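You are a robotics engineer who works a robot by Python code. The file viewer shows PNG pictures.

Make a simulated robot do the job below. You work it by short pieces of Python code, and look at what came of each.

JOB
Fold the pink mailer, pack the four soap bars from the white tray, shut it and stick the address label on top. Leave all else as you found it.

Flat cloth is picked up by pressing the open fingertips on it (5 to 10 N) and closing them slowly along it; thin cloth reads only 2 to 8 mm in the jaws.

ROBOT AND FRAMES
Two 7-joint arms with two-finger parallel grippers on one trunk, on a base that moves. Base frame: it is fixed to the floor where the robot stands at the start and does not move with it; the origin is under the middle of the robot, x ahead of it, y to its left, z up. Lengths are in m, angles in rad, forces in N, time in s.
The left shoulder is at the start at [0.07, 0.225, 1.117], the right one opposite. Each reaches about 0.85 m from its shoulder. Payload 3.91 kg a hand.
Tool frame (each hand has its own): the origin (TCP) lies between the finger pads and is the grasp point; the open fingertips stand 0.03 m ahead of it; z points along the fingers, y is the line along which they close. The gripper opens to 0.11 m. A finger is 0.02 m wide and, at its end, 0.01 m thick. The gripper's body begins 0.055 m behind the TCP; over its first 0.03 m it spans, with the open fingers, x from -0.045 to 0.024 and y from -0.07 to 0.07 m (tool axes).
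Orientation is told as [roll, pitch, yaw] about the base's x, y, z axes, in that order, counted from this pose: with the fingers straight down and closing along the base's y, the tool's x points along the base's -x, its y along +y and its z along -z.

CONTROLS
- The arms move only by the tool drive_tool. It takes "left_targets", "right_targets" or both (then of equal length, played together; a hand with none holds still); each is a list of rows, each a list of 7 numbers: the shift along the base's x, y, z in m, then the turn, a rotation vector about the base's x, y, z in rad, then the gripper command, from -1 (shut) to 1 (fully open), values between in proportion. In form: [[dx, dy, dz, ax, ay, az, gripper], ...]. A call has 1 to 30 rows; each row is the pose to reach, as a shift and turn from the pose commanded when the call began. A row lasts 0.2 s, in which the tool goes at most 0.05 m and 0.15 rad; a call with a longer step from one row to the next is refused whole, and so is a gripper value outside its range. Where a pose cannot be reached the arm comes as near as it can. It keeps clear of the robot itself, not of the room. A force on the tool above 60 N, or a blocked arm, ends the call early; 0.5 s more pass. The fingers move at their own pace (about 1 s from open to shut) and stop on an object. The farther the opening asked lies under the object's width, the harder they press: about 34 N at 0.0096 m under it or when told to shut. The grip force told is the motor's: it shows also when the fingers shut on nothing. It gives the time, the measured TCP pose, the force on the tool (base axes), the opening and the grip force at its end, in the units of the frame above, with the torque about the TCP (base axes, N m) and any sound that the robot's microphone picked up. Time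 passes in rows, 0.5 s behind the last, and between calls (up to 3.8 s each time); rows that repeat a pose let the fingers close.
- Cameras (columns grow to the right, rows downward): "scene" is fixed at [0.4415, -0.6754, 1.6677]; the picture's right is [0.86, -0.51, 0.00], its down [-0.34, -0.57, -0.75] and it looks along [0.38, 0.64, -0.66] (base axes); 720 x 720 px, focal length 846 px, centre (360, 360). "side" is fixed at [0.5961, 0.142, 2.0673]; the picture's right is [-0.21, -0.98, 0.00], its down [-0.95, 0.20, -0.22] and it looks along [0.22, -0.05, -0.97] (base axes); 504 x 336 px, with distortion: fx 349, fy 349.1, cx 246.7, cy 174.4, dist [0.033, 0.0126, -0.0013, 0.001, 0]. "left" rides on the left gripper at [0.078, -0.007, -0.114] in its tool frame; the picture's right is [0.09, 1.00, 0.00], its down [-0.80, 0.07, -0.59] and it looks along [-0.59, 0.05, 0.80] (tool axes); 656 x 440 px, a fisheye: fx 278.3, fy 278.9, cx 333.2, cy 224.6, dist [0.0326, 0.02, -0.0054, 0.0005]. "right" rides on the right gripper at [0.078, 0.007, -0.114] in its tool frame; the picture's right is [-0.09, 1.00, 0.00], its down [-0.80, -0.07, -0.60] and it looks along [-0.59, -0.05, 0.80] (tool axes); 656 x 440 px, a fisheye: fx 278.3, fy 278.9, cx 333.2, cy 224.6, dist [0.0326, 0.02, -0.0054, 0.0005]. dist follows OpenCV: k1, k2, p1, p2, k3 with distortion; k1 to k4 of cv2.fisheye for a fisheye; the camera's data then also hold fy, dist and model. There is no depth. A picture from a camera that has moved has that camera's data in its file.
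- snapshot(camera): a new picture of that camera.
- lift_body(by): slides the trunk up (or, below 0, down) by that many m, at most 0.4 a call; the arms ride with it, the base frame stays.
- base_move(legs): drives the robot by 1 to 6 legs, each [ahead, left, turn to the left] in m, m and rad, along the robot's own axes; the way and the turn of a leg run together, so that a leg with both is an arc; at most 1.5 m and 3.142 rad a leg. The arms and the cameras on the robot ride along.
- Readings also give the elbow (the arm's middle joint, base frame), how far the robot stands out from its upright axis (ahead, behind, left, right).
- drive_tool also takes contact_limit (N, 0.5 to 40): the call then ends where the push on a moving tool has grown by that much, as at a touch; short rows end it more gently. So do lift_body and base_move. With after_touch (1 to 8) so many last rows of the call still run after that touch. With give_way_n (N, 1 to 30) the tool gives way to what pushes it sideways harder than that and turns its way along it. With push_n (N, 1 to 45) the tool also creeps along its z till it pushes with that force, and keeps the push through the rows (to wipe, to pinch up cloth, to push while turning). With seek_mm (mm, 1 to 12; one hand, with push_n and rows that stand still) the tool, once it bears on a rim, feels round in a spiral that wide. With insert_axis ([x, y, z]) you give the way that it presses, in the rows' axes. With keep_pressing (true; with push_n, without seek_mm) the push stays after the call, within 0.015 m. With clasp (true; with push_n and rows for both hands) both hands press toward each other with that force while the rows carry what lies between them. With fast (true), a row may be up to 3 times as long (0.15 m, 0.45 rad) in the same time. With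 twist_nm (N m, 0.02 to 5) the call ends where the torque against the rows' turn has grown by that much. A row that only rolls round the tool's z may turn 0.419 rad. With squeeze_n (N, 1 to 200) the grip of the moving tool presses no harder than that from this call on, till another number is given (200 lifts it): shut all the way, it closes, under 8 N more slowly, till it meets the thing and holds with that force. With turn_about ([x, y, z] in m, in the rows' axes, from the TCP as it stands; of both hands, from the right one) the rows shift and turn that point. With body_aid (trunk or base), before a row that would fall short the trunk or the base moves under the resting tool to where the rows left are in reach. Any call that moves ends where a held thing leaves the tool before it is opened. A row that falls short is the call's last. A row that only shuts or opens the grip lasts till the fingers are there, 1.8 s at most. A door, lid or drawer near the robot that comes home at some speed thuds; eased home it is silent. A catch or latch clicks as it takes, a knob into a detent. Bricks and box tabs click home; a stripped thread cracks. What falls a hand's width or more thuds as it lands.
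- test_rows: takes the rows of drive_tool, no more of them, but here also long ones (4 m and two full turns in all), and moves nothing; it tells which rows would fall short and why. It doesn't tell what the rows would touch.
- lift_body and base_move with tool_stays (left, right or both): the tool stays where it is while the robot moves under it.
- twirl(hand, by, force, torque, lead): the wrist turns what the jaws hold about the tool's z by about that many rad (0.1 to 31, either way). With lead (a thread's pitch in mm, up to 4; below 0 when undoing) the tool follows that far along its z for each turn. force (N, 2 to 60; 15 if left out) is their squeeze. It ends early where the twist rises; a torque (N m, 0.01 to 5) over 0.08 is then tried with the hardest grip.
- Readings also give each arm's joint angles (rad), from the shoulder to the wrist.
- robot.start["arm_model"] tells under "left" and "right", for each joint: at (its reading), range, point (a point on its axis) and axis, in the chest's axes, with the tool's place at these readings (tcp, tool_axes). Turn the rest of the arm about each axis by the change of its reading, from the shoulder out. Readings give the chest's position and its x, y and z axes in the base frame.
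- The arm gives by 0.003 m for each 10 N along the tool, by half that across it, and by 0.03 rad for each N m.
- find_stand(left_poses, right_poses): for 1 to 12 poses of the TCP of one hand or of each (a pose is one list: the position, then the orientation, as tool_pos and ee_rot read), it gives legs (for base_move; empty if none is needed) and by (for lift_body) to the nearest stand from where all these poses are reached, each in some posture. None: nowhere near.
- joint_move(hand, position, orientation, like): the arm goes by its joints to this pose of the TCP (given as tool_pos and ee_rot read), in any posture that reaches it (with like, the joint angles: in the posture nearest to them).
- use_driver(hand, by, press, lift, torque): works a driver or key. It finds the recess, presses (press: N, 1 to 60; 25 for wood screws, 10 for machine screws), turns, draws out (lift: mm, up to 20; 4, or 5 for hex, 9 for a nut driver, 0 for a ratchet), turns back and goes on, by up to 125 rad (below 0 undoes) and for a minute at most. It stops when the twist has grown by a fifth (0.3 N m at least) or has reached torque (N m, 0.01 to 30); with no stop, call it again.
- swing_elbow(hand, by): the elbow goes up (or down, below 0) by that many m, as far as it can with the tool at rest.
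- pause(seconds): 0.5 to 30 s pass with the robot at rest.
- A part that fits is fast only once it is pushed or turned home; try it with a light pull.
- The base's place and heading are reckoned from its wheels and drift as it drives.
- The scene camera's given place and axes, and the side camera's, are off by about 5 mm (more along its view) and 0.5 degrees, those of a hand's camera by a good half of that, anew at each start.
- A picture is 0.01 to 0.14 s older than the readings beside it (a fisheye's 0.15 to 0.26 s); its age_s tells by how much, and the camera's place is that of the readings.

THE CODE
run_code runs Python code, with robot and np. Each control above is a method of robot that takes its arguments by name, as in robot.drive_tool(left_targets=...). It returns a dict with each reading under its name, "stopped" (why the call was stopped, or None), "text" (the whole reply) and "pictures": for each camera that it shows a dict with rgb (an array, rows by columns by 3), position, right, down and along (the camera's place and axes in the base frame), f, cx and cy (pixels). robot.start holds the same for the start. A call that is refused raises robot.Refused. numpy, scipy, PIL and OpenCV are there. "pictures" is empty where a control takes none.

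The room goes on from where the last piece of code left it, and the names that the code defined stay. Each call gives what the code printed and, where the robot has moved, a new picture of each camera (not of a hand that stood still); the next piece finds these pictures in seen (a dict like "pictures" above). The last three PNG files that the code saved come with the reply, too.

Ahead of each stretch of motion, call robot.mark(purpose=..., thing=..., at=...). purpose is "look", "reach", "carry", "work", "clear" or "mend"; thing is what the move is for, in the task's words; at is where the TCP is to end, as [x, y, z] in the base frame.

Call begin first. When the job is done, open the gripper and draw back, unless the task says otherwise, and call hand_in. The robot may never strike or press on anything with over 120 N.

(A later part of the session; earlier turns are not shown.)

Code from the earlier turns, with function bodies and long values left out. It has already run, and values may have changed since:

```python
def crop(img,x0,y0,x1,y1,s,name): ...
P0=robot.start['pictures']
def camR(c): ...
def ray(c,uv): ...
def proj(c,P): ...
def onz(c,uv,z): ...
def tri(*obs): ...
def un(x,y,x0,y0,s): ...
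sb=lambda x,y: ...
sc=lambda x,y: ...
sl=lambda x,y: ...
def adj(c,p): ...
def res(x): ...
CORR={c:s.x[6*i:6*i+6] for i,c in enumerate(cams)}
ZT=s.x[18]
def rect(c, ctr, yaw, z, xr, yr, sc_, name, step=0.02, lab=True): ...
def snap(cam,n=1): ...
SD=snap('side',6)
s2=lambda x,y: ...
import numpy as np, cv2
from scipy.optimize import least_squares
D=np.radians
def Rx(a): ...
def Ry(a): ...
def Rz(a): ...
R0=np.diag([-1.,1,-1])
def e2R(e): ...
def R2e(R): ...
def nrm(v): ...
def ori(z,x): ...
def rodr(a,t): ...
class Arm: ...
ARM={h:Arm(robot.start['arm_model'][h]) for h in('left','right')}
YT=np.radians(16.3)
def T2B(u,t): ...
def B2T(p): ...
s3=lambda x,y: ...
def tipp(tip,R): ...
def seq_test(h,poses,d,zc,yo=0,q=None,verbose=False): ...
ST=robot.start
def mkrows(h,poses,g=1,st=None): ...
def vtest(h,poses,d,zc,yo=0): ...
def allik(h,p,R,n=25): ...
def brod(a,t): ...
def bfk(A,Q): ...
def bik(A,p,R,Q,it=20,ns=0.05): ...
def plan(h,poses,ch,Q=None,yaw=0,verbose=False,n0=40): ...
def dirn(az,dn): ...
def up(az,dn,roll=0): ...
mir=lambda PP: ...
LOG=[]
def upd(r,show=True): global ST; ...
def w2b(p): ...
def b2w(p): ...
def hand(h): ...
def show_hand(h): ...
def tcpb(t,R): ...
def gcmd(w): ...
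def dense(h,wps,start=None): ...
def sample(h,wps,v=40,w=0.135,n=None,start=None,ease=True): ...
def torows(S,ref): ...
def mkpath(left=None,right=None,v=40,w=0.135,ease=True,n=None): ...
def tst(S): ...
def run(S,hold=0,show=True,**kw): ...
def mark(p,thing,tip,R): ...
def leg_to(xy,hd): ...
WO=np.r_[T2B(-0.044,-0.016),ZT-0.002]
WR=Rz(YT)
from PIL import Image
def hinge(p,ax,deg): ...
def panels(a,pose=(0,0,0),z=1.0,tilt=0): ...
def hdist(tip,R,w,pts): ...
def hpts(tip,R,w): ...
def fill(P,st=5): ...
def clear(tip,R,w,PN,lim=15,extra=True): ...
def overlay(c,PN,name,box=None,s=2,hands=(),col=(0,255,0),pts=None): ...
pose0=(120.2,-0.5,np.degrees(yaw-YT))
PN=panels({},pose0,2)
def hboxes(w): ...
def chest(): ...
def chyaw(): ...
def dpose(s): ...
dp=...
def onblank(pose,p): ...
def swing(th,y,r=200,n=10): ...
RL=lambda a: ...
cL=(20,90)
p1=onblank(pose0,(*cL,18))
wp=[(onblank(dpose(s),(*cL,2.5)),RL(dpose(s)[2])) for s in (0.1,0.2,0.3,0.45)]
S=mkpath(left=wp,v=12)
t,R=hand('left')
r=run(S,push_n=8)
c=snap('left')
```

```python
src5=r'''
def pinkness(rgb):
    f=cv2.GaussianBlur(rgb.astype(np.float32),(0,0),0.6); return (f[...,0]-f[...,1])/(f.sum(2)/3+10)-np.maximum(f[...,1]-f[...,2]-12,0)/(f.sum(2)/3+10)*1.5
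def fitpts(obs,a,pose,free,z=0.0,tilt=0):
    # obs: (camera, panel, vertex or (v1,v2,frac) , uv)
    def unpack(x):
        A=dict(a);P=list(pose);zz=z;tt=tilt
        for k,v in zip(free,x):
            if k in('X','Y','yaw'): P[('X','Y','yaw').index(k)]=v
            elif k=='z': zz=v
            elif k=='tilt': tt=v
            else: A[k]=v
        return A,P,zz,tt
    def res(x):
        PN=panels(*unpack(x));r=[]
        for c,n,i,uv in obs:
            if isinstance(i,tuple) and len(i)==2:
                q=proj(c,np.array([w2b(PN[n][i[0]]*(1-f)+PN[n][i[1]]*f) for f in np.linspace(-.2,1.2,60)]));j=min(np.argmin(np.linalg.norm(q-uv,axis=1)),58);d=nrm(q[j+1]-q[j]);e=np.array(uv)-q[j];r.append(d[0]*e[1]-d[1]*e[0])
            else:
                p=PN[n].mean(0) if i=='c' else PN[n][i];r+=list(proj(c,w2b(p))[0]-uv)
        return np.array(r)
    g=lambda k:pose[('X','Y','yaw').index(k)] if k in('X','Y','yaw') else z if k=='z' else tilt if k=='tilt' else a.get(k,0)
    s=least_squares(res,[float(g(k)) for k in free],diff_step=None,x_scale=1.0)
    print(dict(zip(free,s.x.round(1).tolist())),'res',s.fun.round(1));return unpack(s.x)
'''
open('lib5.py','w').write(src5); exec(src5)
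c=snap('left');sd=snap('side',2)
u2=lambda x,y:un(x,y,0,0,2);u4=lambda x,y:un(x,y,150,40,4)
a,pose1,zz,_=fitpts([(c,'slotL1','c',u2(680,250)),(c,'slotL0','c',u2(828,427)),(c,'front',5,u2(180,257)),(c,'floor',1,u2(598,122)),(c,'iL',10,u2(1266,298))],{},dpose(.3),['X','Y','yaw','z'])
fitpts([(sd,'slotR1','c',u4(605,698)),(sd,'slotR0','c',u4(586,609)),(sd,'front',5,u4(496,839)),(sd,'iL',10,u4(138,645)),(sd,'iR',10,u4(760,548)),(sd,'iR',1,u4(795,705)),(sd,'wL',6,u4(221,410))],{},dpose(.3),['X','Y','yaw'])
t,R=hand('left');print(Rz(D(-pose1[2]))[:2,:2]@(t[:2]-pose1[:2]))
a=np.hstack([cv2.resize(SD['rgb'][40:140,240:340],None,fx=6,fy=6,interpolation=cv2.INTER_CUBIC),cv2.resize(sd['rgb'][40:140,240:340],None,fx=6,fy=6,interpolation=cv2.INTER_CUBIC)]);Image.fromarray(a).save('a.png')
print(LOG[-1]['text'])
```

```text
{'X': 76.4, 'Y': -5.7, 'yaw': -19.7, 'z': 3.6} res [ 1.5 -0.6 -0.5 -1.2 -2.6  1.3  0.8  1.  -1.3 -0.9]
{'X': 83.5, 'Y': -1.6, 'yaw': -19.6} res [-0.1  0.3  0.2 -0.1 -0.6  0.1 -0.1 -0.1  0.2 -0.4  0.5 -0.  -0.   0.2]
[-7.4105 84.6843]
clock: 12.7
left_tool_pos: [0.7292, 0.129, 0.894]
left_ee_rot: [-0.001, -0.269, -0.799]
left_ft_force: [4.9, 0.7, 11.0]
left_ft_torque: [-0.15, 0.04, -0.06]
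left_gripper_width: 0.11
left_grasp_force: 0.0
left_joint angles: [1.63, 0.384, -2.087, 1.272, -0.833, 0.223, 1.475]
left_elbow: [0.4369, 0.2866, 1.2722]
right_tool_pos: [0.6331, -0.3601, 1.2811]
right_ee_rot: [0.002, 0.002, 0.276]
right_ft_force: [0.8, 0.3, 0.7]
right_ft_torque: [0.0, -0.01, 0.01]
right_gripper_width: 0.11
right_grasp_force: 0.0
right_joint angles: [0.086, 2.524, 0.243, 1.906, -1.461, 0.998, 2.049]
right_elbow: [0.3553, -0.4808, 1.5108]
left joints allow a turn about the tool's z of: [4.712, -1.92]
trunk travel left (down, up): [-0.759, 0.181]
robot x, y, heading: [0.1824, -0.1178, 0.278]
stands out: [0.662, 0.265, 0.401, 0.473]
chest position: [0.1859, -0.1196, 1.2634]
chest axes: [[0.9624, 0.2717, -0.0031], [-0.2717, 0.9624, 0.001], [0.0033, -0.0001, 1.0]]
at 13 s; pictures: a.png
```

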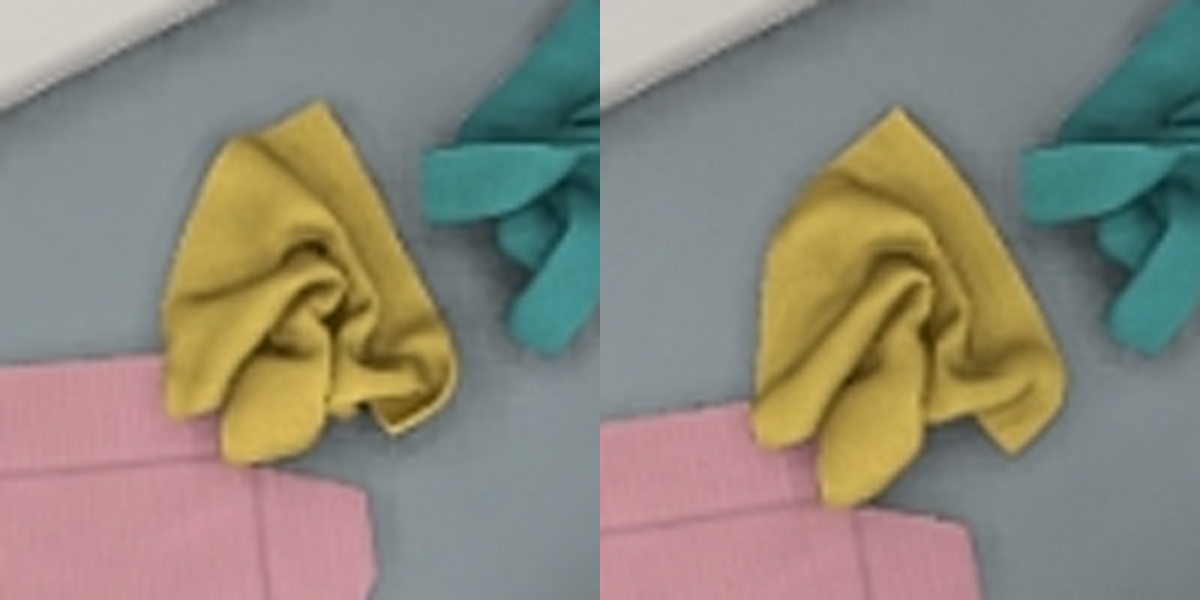

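```python
def ycen(c):
    f=c['rgb'].astype(float);m=(f[...,0]>90)&(f[...,0]-f[...,2]>45)&(np.abs(f[...,0]-f[...,1])<0.2*f[...,0]);m[:40]=0;m[150:]=0;m[:,:235]=0;m[:,335:]=0
    v,u=np.nonzero(m);return b2w(onz(c,np.c_[u,v],ZT+0.012)).mean(0).round(1),len(u)
print(ycen(adj(P0['side'],CORR['side'])),ycen(sd))
pose1=(80,-3.5,-19.7)
def about(p,R,c,deg):
    Q=Ry(D(deg));c=np.array(c,float);return c+Q@(np.array(p,float)-c),Q@R
for psi in(10,25,40):
  for y in(-85,):
    Rg=up(psi,0,90);g=np.array([-116,y,0.])
    PP=[('pre',onblank(pose1,g-50*Rg[:,2]),Rz(D(pose1[2]))@Rg),('pinch',onblank(pose1,g),Rz(D(pose1[2]))@Rg),('drag',g,Rg)]+[('s%d'%t,*about(g,Rg,(76,0,0),t)) for t in(25,50,70,35,0)]+[('f%d'%t,*about(g,Rg,(-76,0,0),t)) for t in(45,90,120,90)]
    PP+=[('rel',PP[-1][1]-60*PP[-1][2][:,2],PP[-1][2])]
    a,b,Q=plan('right',PP,chest(),None,chyaw(),verbose=True);print(psi,y,a,b)
```

```text
(array([ 427.4, -292.4,   14. ]), 1852) (array([ 415.8, -284.6,   14. ]), 2057)
pre 0 [-0.49 -0.05 -0.82  1.58  0.97  0.48 -1.55] elbow [-0.56 -0.2   0.13]
pinch 0 [-0.36 -0.05 -0.8   1.53  0.97  0.38 -1.53] elbow [-0.52 -0.2   0.12]
drag 0 [-0.48  0.45 -0.85  1.82  0.8   0.34 -1.36] elbow [-0.55 -0.34  0.15]
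s25 0 [-0.42  0.56 -0.86  2.36  0.82 -0.51 -1.57] elbow [-0.53 -0.37  0.16]
s50 0 [ 0.26  0.47 -0.89  2.36  1.07 -1.61 -1.67] elbow [-0.35 -0.35  0.14]
s70 9 [ 0.3  -0.21 -0.19  2.05 -0.11 -1.99 -1.3 ] elbow [-0.33 -0.16  0.13]
s35 0 [ 0.78  0.84 -1.85  2.42  1.28 -1.15 -1.13] elbow [-0.29 -0.44  0.25]
s0 0 [-0.11  0.6  -1.35  1.75  1.23  0.13 -1.17] elbow [-0.46 -0.38  0.14]
f45 0 [-0.11  0.72 -0.99  2.32  0.7  -1.01 -1.16] elbow [-0.45 -0.41  0.17]
f90 7 [ 0.02 -0.18 -0.22  1.99  0.01 -1.99 -1.36] elbow [-0.41 -0.17  0.11]
f120 101 [ 0.12 -0.23 -0.14  1.67  0.12 -1.99 -1.43] elbow [-0.38 -0.15  0.12]
f90 70 [ 0.02 -0.18 -0.22  1.99  0.01 -1.99 -1.36] elbow [-0.41 -0.17  0.11]
rel 45 [ 0.   -0.08 -0.29  2.12  0.21 -1.99 -1.45] elbow [-0.41 -0.2   0.1 ]
10 -85 [('s70', 9), ('f90', 7), ('f120', 101), ('f90', 70), ('rel', 45)] 0.02
pre 0 [-0.36  0.33 -1.01  1.72  0.98  0.29 -1.39] elbow [-0.52 -0.31  0.13]
pinch 0 [-0.27  0.27 -0.95  1.66  0.9   0.23 -1.39] elbow [-0.5  -0.29  0.12]
drag 0 [-0.34  0.72 -0.97  1.85  0.73  0.33 -1.18] elbow [-0.5  -0.41  0.17]
s25 0 [-0.24  1.01 -0.88  2.38  0.51 -0.45 -0.95] elbow [-0.46 -0.47  0.23]
s50 0 [ 0.49  0.92 -0.58  2.36 -1.12 -0.68  0.58] elbow [-0.33 -0.46  0.24]
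s70 0 [ 1.21  0.82 -1.02  1.94 -1.36 -0.17  0.91] elbow [-0.23 -0.44  0.34]
s35 0 [ 0.59  1.24 -1.42  2.46  0.25 -0.74 -0.32] elbow [-0.37 -0.5   0.31]
s0 0 [ 0.03  0.81 -1.46  1.81  1.07  0.18 -1.02] elbow [-0.42 -0.43  0.18]
f45 0 [ 0.24  1.14 -1.16  2.33  0.09 -0.69 -0.28] elbow [-0.39 -0.49  0.27]
f90 0 [ 0.97  0.82 -1.14  1.88 -1.31 -0.12  0.89] elbow [-0.25 -0.44  0.29]
f120 0 [ 1.42  0.49 -1.75  1.25 -1.35  0.62  0.86] elbow [-0.16 -0.35  0.36]
f90 0 [ 1.41  0.87 -1.7   1.93 -1.    0.05  1.02] elbow [-0.23 -0.44  0.37]
rel 0 [ 1.51  0.97 -1.64  2.01 -1.11  0.15  1.04] elbow [-0.25 -0.46  0.39]
25 -85 [] 0.05
pre 0 [-0.2   0.64 -1.15  1.8   0.91  0.23 -1.19] elbow [-0.47 -0.39  0.15]
pinch 0 [-0.11  0.56 -1.11  1.73  0.82  0.17 -1.18] elbow [-0.45 -0.37  0.14]
drag 0 [-0.11  0.92 -1.14  1.83  0.64  0.4  -1.  ] elbow [-0.45 -0.45  0.21]
s25 0 [ 0.01  1.26 -1.01  2.3   0.32 -0.16 -0.58] elbow [-0.42 -0.51  0.29]
s50 0 [ 0.49  1.22 -0.74  2.31 -0.64 -0.24  0.37] elbow [-0.37 -0.5   0.31]
s70 0 [ 0.98  0.93 -0.84  1.92 -1.17  0.02  0.69] elbow [-0.27 -0.46  0.31]
s35 0 [ 0.28  1.34 -1.02  2.38  0.03 -0.29 -0.19] elbow [-0.4  -0.52  0.32]
s0 0 [-0.04  0.94 -1.24  1.83  0.71  0.38 -0.97] elbow [-0.43 -0.46  0.21]
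f45 0 [ 0.2   1.24 -1.06  2.24 -0.04 -0.25 -0.17] elbow [-0.4  -0.5   0.29]
f90 0 [ 0.76  0.94 -1.    1.87 -1.11  0.07  0.7 ] elbow [-0.29 -0.46  0.27]
f120 0 [ 1.21  0.66 -1.49  1.3  -1.3   0.62  0.81] elbow [-0.2  -0.4   0.32]
f90 0 [ 1.12  1.02 -1.46  1.9  -0.87  0.18  0.8 ] elbow [-0.28 -0.47  0.33]
rel 0 [ 1.19  1.14 -1.4   1.96 -0.97  0.29  0.81] elbow [-0.3  -0.49  0.35]
40 -85 [] 0.14
at 13 s; pictures: none, as the robot has not moved
```

```python
pose1=(77.5,-5,-19.7)
Rg=up(40,0,90);g=np.array([-120,-85,0.5])
Rp1=Rz(D(pose1[2]))@Rg
pre=onblank(pose1,g-62*Rg[:,2]);print(pre)
PP=[('via',(-170,-300,200),up(15,50,110)),('via2',pre-30*Rp1[:,2]+[0,0,40],up(20,12,90)),('pre',pre,Rp1),('pinch',onblank(pose1,g),Rp1),('drag',g,Rg)]+[('s%d'%t,*about(g,Rg,(76,0,0),t)) for t in(25,50,70,35,0)]+[('f%d'%t,*about(g,Rg,(-76,0,0),t)) for t in(45,90,120,90)]
def tl(h,PP): print(robot.test_rows(**{h+'_targets':torows([(p[1],p[2],110) for p in PP],hand(h))})['text'])
tl('right',PP)
print(plan('right',PP,chest(),ST['right_joint angles'],chyaw(),verbose=True)[:2])
A=ARM['right'];qa=np.array(ST['right_joint angles']);qb=np.array([-0.2,0.64,-1.15,1.8,0.91,0.23,-1.19])
for f in np.linspace(0,1,11):
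    t,R,P,_=A.fk(qa+(qb-qa)*f);print(((t+0.03*R[:,2]+chest())*1000).round(),R[:,2].round(2))
```

```text
[-122.2787  -66.0836    0.5   ]
right hand would fall short: row 1, 2, 3, 4, 5, 6, 7 (row 1: joint 4, 5 at its end (1 is at the shoulder); short by 0.096 m and 0.733 rad; another posture of the arm reaches the last pose; with body_aid the robot looks for a place from which the rows are in reach)
via 106 [ 2.39  2.19 -1.97  2.49 -1.45  0.02  0.44] elbow [-0.54 -0.48  0.28]
via2 185 [ 1.89  2.55 -2.55  2.49 -0.53  0.18 -0.91] elbow [-0.66 -0.4   0.31]
pre 240 [ 1.91  2.55 -2.55  2.49 -0.61  0.22 -1.06] elbow [-0.66 -0.4   0.3 ]
pinch 264 [ 2.17  2.55 -2.55  2.49 -0.72  0.04 -0.8 ] elbow [-0.62 -0.4   0.25]
drag 236 [ 2.1   2.55 -2.55  2.38 -0.9   0.37 -1.26] elbow [-0.63 -0.4   0.27]
s25 183 [ 2.32  2.55 -2.55  2.49 -1.05  0.01 -0.71] elbow [-0.6  -0.4   0.22]
s50 169 [ 2.95  2.55 -2.55  2.49 -1.45 -0.24 -0.13] elbow [-0.46 -0.4   0.16]
s70 154 [ 2.73  1.53 -2.55  2.41 -0.82  0.26  0.94] elbow [-0.41 -0.53  0.42]
s35 0 [ 1.18  1.37 -1.98  2.39  0.2  -0.3  -0.12] elbow [-0.37 -0.52  0.37]
s0 0 [ 0.31  0.95 -1.72  1.8   0.98  0.28 -0.85] elbow [-0.38 -0.46  0.22]
f45 0 [ 0.51  1.28 -1.4   2.25  0.05 -0.25 -0.12] elbow [-0.38 -0.51  0.31]
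f90 0 [ 0.93  0.99 -1.2   1.89 -1.01  0.13  0.75] elbow [-0.29 -0.47  0.3 ]
f120 0 [ 1.26  0.66 -1.57  1.31 -1.25  0.66  0.84] elbow [-0.2  -0.4   0.33]
f90 0 [ 1.16  1.02 -1.5   1.91 -0.86  0.19  0.82] elbow [-0.27 -0.47  0.34]
([('via', 106), ('via2', 185), ('pre', 240), ('pinch', 264), ('drag', 236), ('s25', 183), ('s50', 169), ('s70', 154)], np.float64(0.02))
[-135. -354.  391.] [ 0.01 -0.   -1.  ]
[-100. -367.  332.] [ 0.06  0.19 -0.98]
[ -71. -364.  268.] [ 0.13  0.39 -0.91]
[ -49. -347.  206.] [ 0.21  0.56 -0.8 ]
[ -34. -317.  148.] [ 0.3   0.69 -0.66]
[ -28. -279.   99.] [ 0.41  0.77 -0.49]
[ -29. -236.   60.] [ 0.53  0.78 -0.32]
[ -37. -190.   31.] [ 0.65  0.74 -0.17]
[ -53. -145.   12.] [ 0.76  0.64 -0.06]
[ -76. -102.    2.] [ 0.86  0.51 -0.  ]
[-105.  -61.    1.] [0.94 0.35 0.  ]
at 13 s; pictures: scene, side
```

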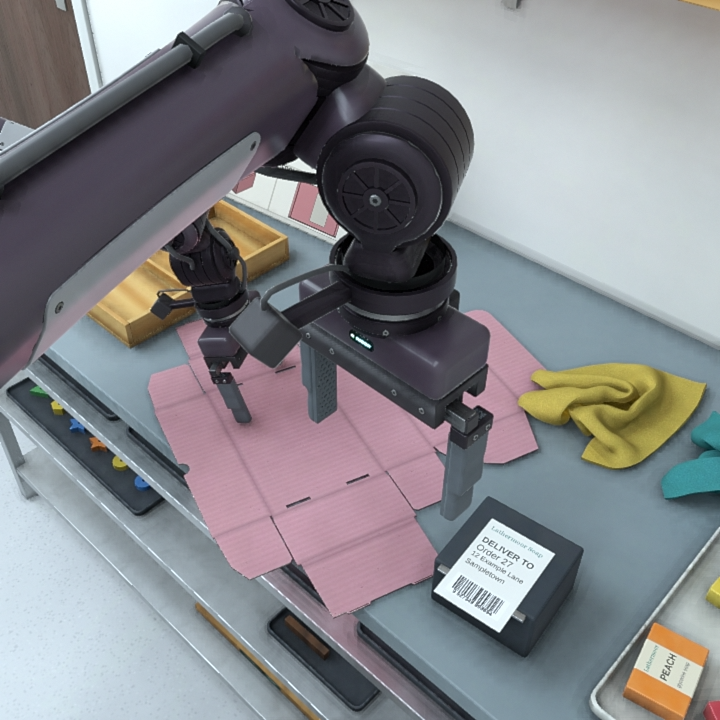

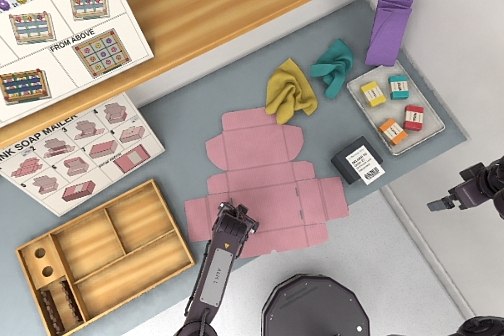

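```python
def iksol(h,tip,R,like):
    Rc=Rz(chyaw()).T;Q,e=bik(ARM[h],Rc@(tipp(tip,R)-chest()),Rc@R,np.array([like]),40,0.15);return Q[0],e[0]
def jcheck(h,qb,PN,w):
    A=ARM[h];qa=np.array(ST[h+'_joint angles'])
    for f in np.linspace(0,1,9):
        t,R,P,_=A.fk(qa+(qb-qa)*f);Rc=Rz(chyaw());R=Rc@R;t=(Rc@t+0.03*R[:,2]+chest())*1000
        print(t.round(),R[:,2].round(2),clear(t,R,w,PN,60))
PN=panels({},pose1,0)
tv=np.array([-175,-90,60]);Rv=up(20,8,90)
qb,e=iksol('right',tv,Rv,[-0.2,0.64,-1.15,1.8,0.91,0.23,-1.19]);print(qb,e);jcheck('right',qb,PN,110)
print(plan('right',[('v',tv,Rv)]+PP[2:],chest(),qb,chyaw())[:2])
```

```text
[-0.3943  0.894  -1.19    2.2189  0.9884  0.1001 -1.3651] 1.2834563599312673e-14
[-137. -356.  391.] [ 0.01 -0.   -1.  ] {}
[-107. -366.  299.] [ 0.02  0.2  -0.98] {}
[ -93. -342.  208.] [ 0.06  0.42 -0.9 ] {}
[ -93. -291.  133.] [ 0.14  0.63 -0.76] {}
[-102. -226.   85.] [ 0.26  0.79 -0.56] {}
[-114. -166.   64.] [ 0.43  0.84 -0.34] {'efR:fing': 47}
[-128. -121.   62.] [ 0.63  0.76 -0.16] {'efR:fing': 28}
[-146.  -97.   64.] [ 0.81  0.58 -0.08] {'front:fing': 58, 'efR:fing': 36}
[-175.  -90.   60.] [ 0.93  0.34 -0.14] {}
([], np.float64(0.12))
at 13 s; pictures: none, as the robot has not moved
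```

```python
tv=np.array([-180,-90,85]);Rv=up(20,10,90)
qb,e=iksol('right',tv,Rv,qb)
mark('reach','pink mailer',onblank(pose1,g),Rp1)
def jmove(h,t,R,like): return upd(robot.joint_move(hand=h,position=[float(x) for x in tcpb(t,R)],orientation=[float(x) for x in R2e(WR@R)],like=[float(x) for x in like]))
jmove('right',tv,Rv,qb)
tl('right',PP[2:])
S=mkpath(right=[((-150,-77,25),up(20,3,90),60),(pre,Rp1,34)],v=30);tst(S)
for s in S['right']: print(clear(*s,PN,20))
```

```text
t 18.1 stopped: None
   left tip [97.5 78.1  4.2] z [ 0.12 -0.24 -0.96] x [-0.45  0.85 -0.27] F [ 2.9 -0.4 12.1] T [-0.06  0.01  0.03] w 0.11 gf 0.0 q [ 1.63  0.38 -2.09  1.27 -0.83  0.22  1.47]
   right tip [-180.   -91.    85.2] z [ 0.92  0.34 -0.17] x [ 0.35 -0.94 -0.  ] F [-0.6 -0.   0. ] T [-0.01 -0.02  0.01] w 0.11 gf 0.0 q [-0.4   0.94 -1.22  2.34  1.01  0.04 -1.44]
every row is in reach
right 5 rows / 1 : every row is in reach
{}
{}
{}
{}
{}
at 18 s; pictures: scene, right, side
```

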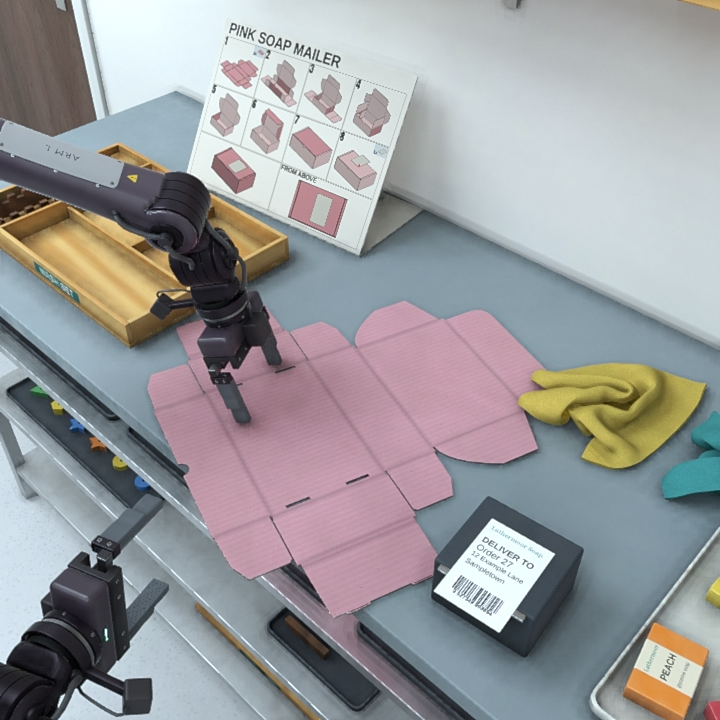

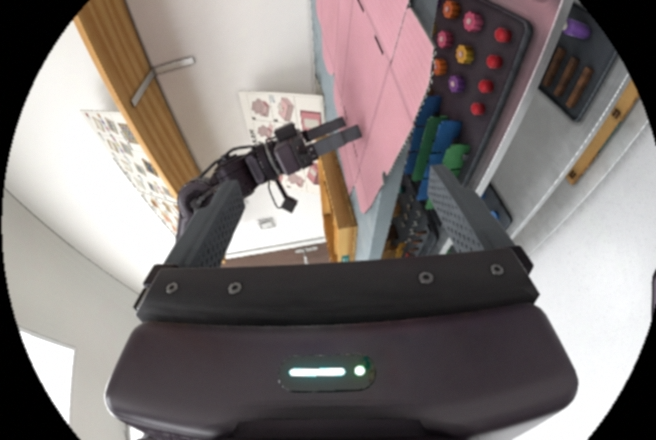

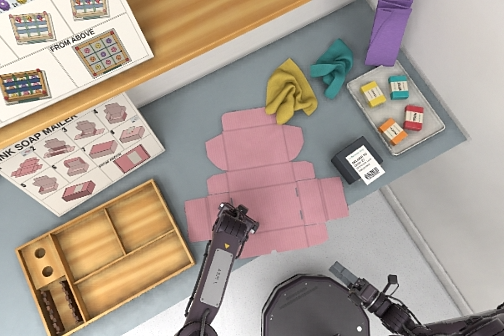

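```python
CAL=[dict(seen)]; CALST=[dict(ST)]
run(S)
cr=snap('right',3);sc_=snap('scene',2);cl=snap('left',2)
PN=panels({},pose1,0)
overlay(cr,PN,'a.png',None,2,hands=('right',))
overlay(sc_,PN,'b.png',(60,250,480,700),2.8,hands=('right','left'))
overlay(cl,PN,'c.png',None,2,hands=('left',));
```

```text
t 19.6 stopped: None
   right joints allow a turn about the tool's z of : [4.887, -1.92]
   left tip [97.4 78.2  4.2] z [ 0.12 -0.24 -0.96] x [-0.45  0.85 -0.27] F [ 4.  -0.6 11.4] T [-0.1   0.02 -0.01] w 0.11 gf 0.1 q [ 1.63  0.38 -2.09  1.27 -0.83  0.22  1.48]
   right tip [-121.6  -64.6    1.2] z [ 0.94  0.34 -0.  ] x [ 0.34 -0.94 -0.  ] F [-0.   0.6  0.7] T [-0.01  0.01  0.  ] w 0.0336 gf 0.0 q [-0.24  0.65 -1.15  1.83  0.92  0.25 -1.22]
at 20 s; pictures: scene, right, side, a.png, b.png, c.png
```

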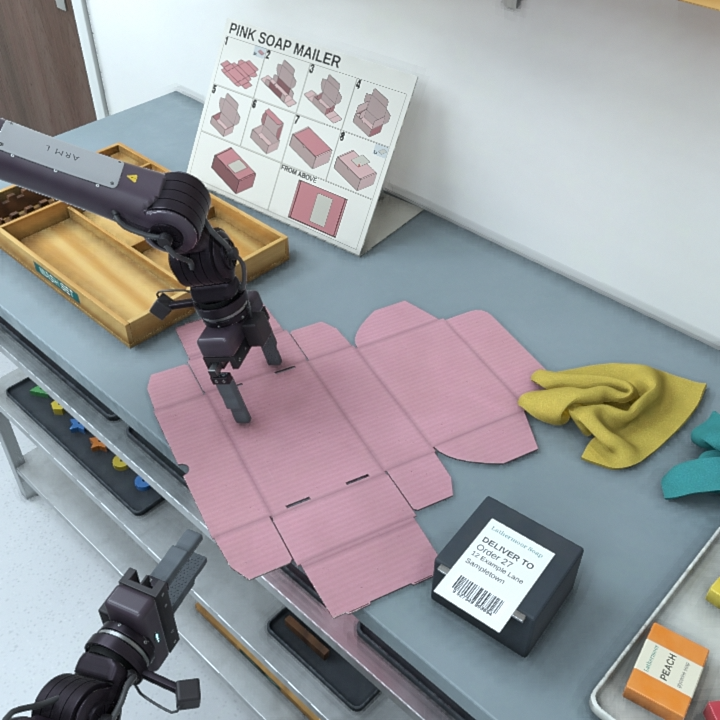

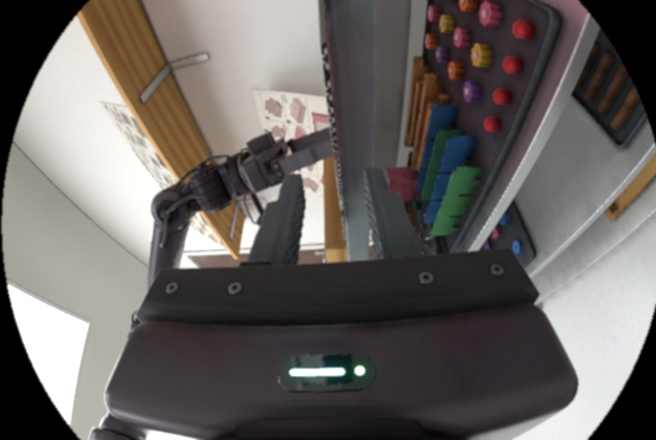

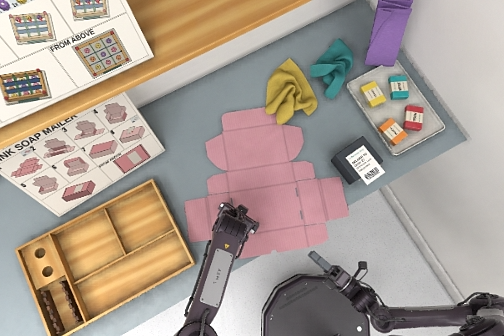

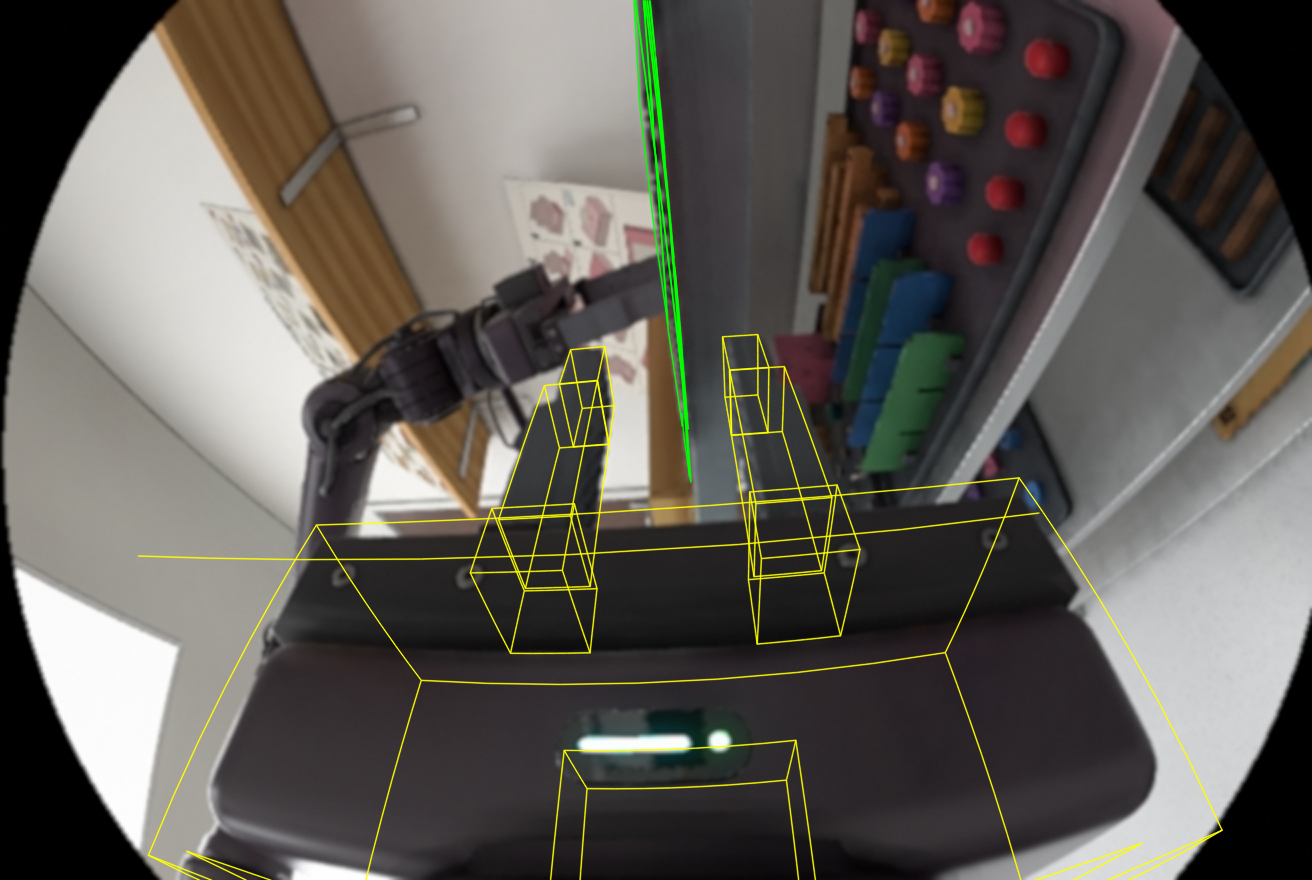

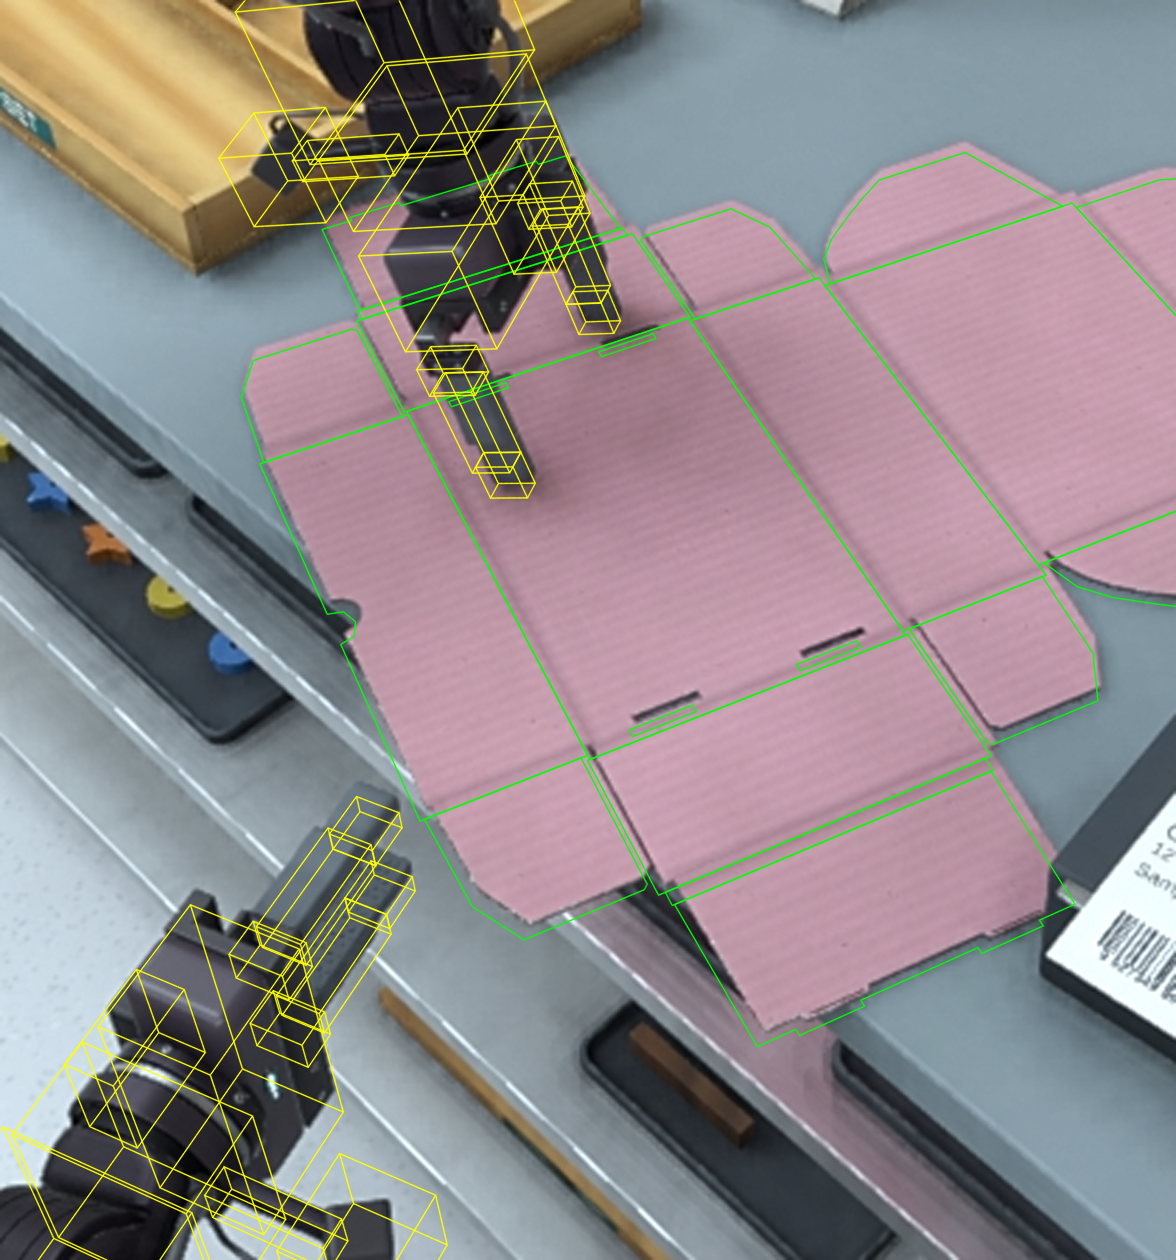

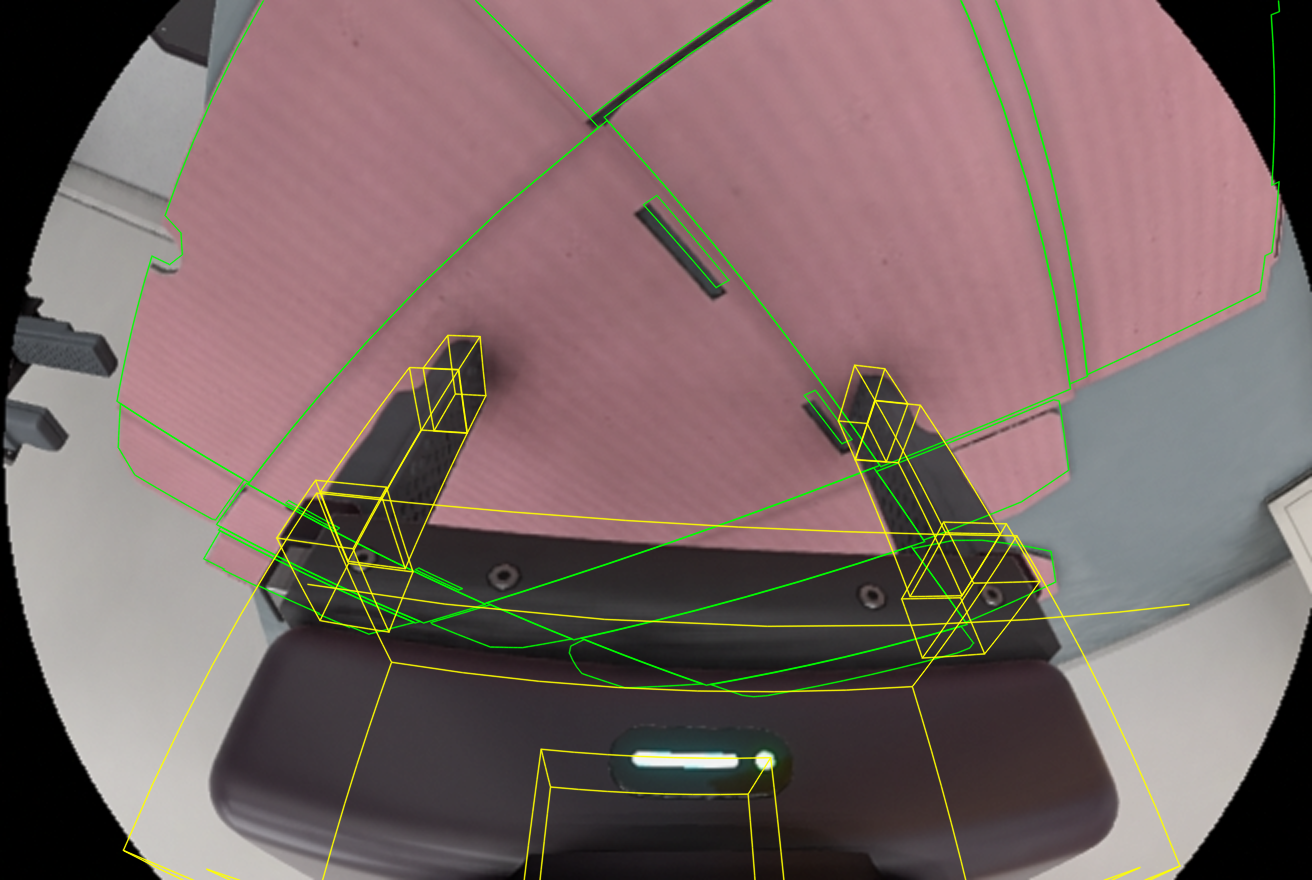

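```python
sh=WR@np.array([-0.0055,-0.003,0]);WO=WO+sh
for k in('scene','side'): CORR[k]=CORR[k]+np.r_[sh+[0,0,-0.0015],0,0,0]
ZT=WO[2]+0.0005
SD=adj(P0['side'],CORR['side']);Y0=ycen(SD)[0]
pose1=(83.3,-1.8,-19.65);g=np.array([-120,-85,0.]);Rp1=Rz(D(pose1[2]))@Rg
S=mkpath(right=[(onblank(pose1,g),Rp1,24)],v=20);run(S,show=False)
tR=onblank(pose1,g)
run({'right':[(tR,Rp1,0)]*2})
def dpose(s): return (pose1[0]*(1-s)**1.4,pose1[1]*(1-s),pose1[2]*(1-s**1.3))
for s in np.linspace(0,1,6):
    P=np.concatenate([fill(p,50) for p in panels({},dpose(s)).values()])
    print(np.round(dpose(s),1),round(np.hypot(np.maximum(36-P[:,0],0),np.maximum(292-P[:,1],0)).min()),round(min(-cv2.pointPolygonTest(dp,(float(a),float(b)),True) for a,b,_ in P)))
mark('work','pink mailer',g,Rg)
tL,R_=hand('left')
RLb=Rz(D(-45))@Ry(D(-4))@R0
SL=sample('left',[(tL+[0,0,14],R_,110),((112,75,30),RLb,60)],n=12)
SR=[(tR,Rp1,0)]*3+sample('right',[(onblank(dpose(s),g),Rz(D(dpose(s)[2]))@Rg,0) for s in(.15,.3,.5)],n=9)
S={'left':SL,'right':SR};tst(S);run(S)
sd=snap('side',2);print(ycen(sd)[0]-Y0)
overlay(snap('scene'),panels({},dpose(.5),0),'a.png',(100,250,720,680),2);
```

```text
t 22.0 stopped: None
   right joints allow a turn about the tool's z of : [4.887, -1.92]
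   left tip [102.9  81.2   4.2] z [ 0.12 -0.24 -0.96] x [-0.45  0.85 -0.27] F [ 3.8 -0.1 11.6] T [-0.1   0.01  0.04] w 0.11 gf 0.1 q [ 1.63  0.38 -2.09  1.27 -0.83  0.22  1.48]
   right tip [-57.2 -41.    0.5] z [ 0.94  0.35 -0.  ] x [ 0.35 -0.94  0.  ] F [ 0.3 -0.2  0.5] T [ 0.03  0.07 -0.01] w 0.0028 gf 34.2 q [-0.12  0.56 -1.11  1.74  0.82  0.18 -1.2 ]
[ 83.3  -1.8 -19.6] 10 8
[ 60.9  -1.4 -17.2] 9 8
[ 40.7  -1.1 -13.7] 8 8
[23.1 -0.7 -9.5] 12 10
[ 8.8 -0.4 -4.9] 17 12
[ 0. -0. -0.] 13 14
left 12 rows / 1 : every row is in reach
right 12 rows / 1 : every row is in reach
t 24.8 stopped: None
   left joints allow a turn about the tool's z of : [5.061, -1.571]
   right joints allow a turn about the tool's z of : [4.887, -1.92]
   left tip [108.6  76.   23.1] z [ 0.04 -0.04 -1.  ] x [-0.71  0.71 -0.06] F [ 0.5  0.7 -0.2] T [-0.01 -0.02  0.  ] w 0.06 gf 0.2 q [ 1.64  0.17 -2.06  1.04 -1.12  0.29  1.73]
   right tip [-105.   -61.1   -0.8] z [ 0.88  0.47 -0.  ] x [ 0.47 -0.88 -0.  ] F [ 1.2 -0.   0. ] T [ 0.    0.   -0.11] w 0.0027 gf 33.4 q [-0.16  0.75 -1.17  1.83  0.81  0.27 -1.14]
[-30.4  36.2   0. ]
at 25 s; pictures: scene, right, left, side, a.png
```

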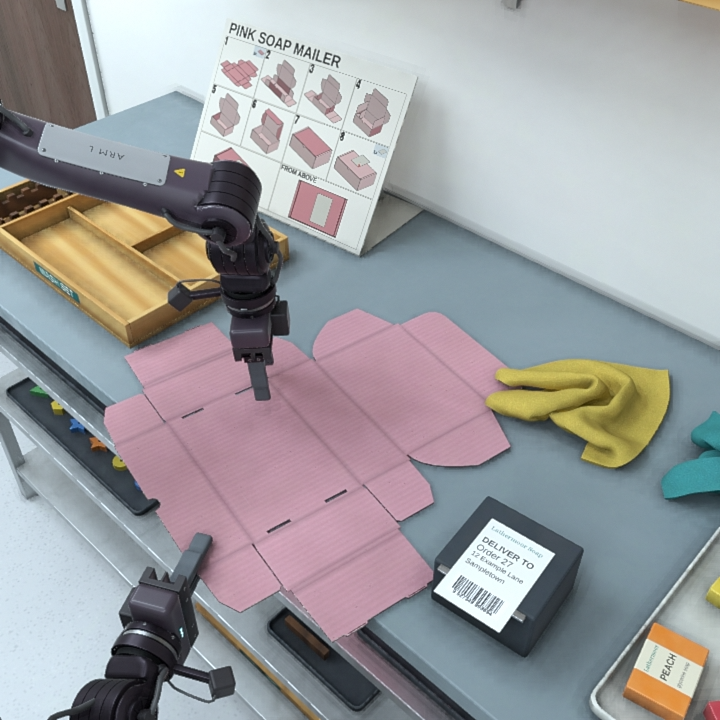

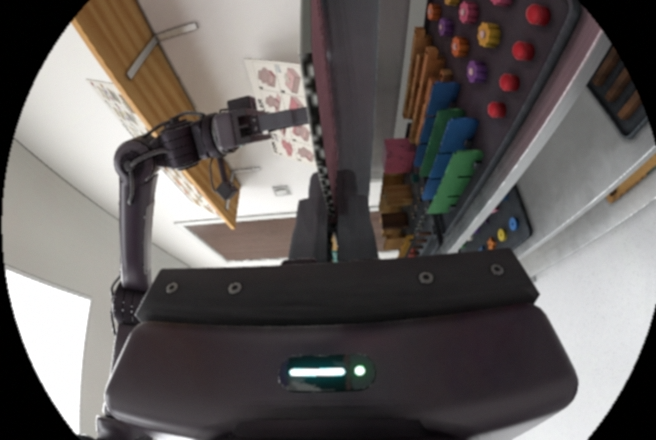

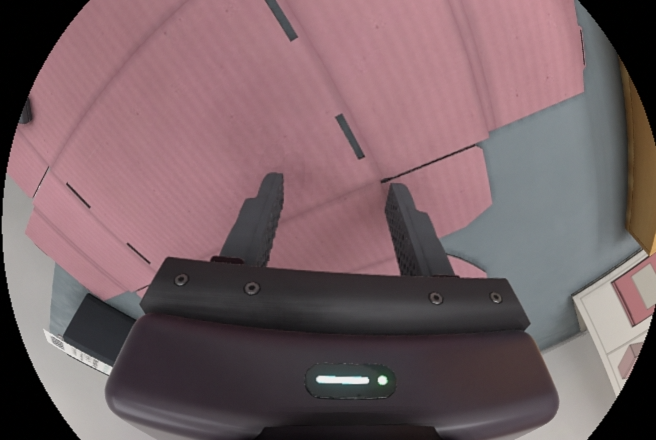

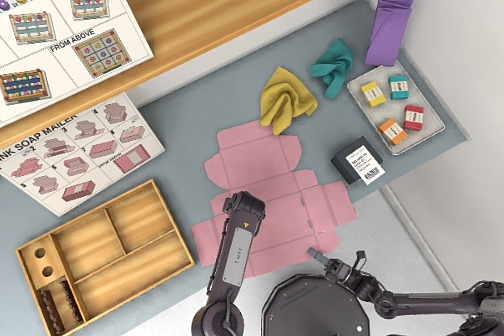

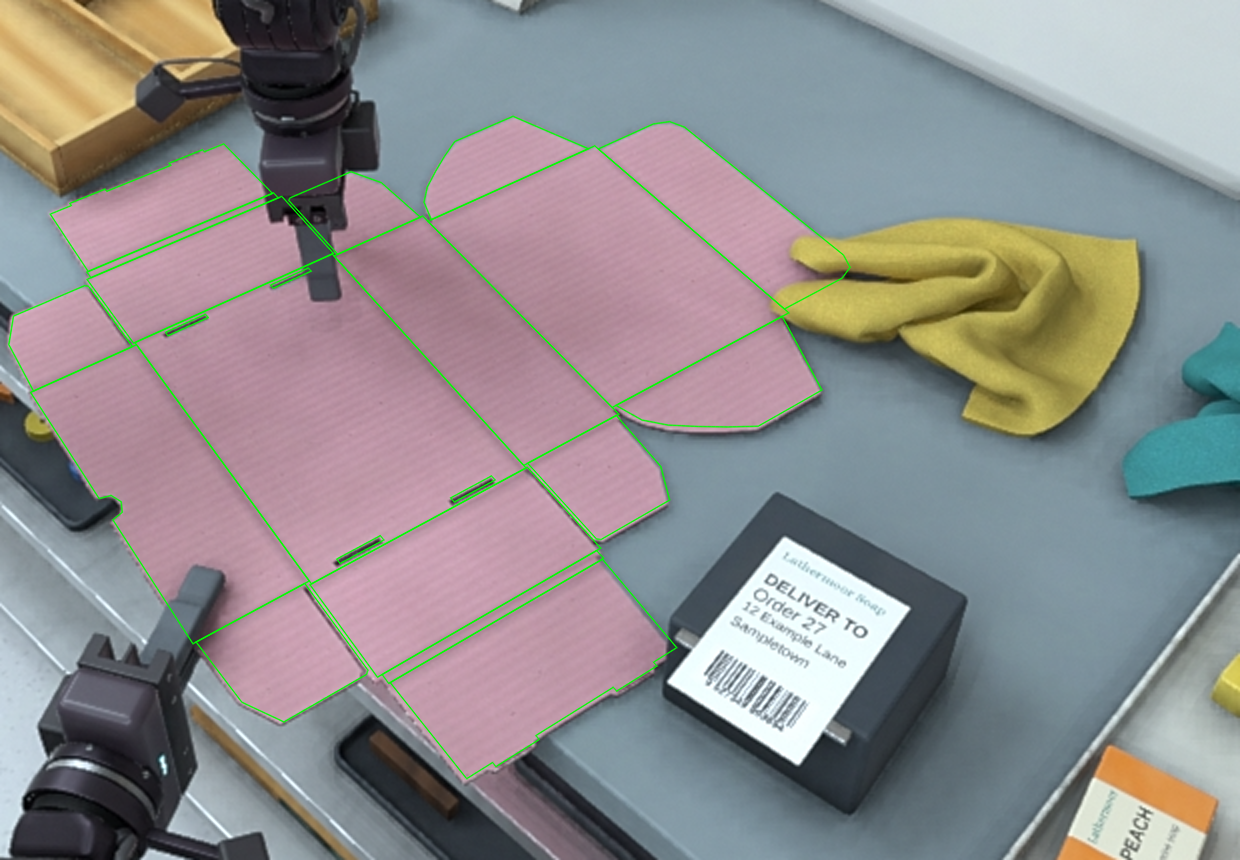

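```python
sc_=snap('scene',6);sd=snap('side',6)
a=np.vstack([cv2.resize(im[340:480,470:720],None,fx=4.5,fy=4.5,interpolation=cv2.INTER_CUBIC) for im in(P0['scene']['rgb'],sc_['rgb'])]);Image.fromarray(a).save('a.png')
a=np.hstack([cv2.resize(im[45:150,240:335],None,fx=7,fy=7,interpolation=cv2.INTER_CUBIC) for im in(P0['side']['rgb'],sd['rgb'])]);Image.fromarray(a).save('b.png')
```

```text
at 25 s; pictures: a.png, b.png
```

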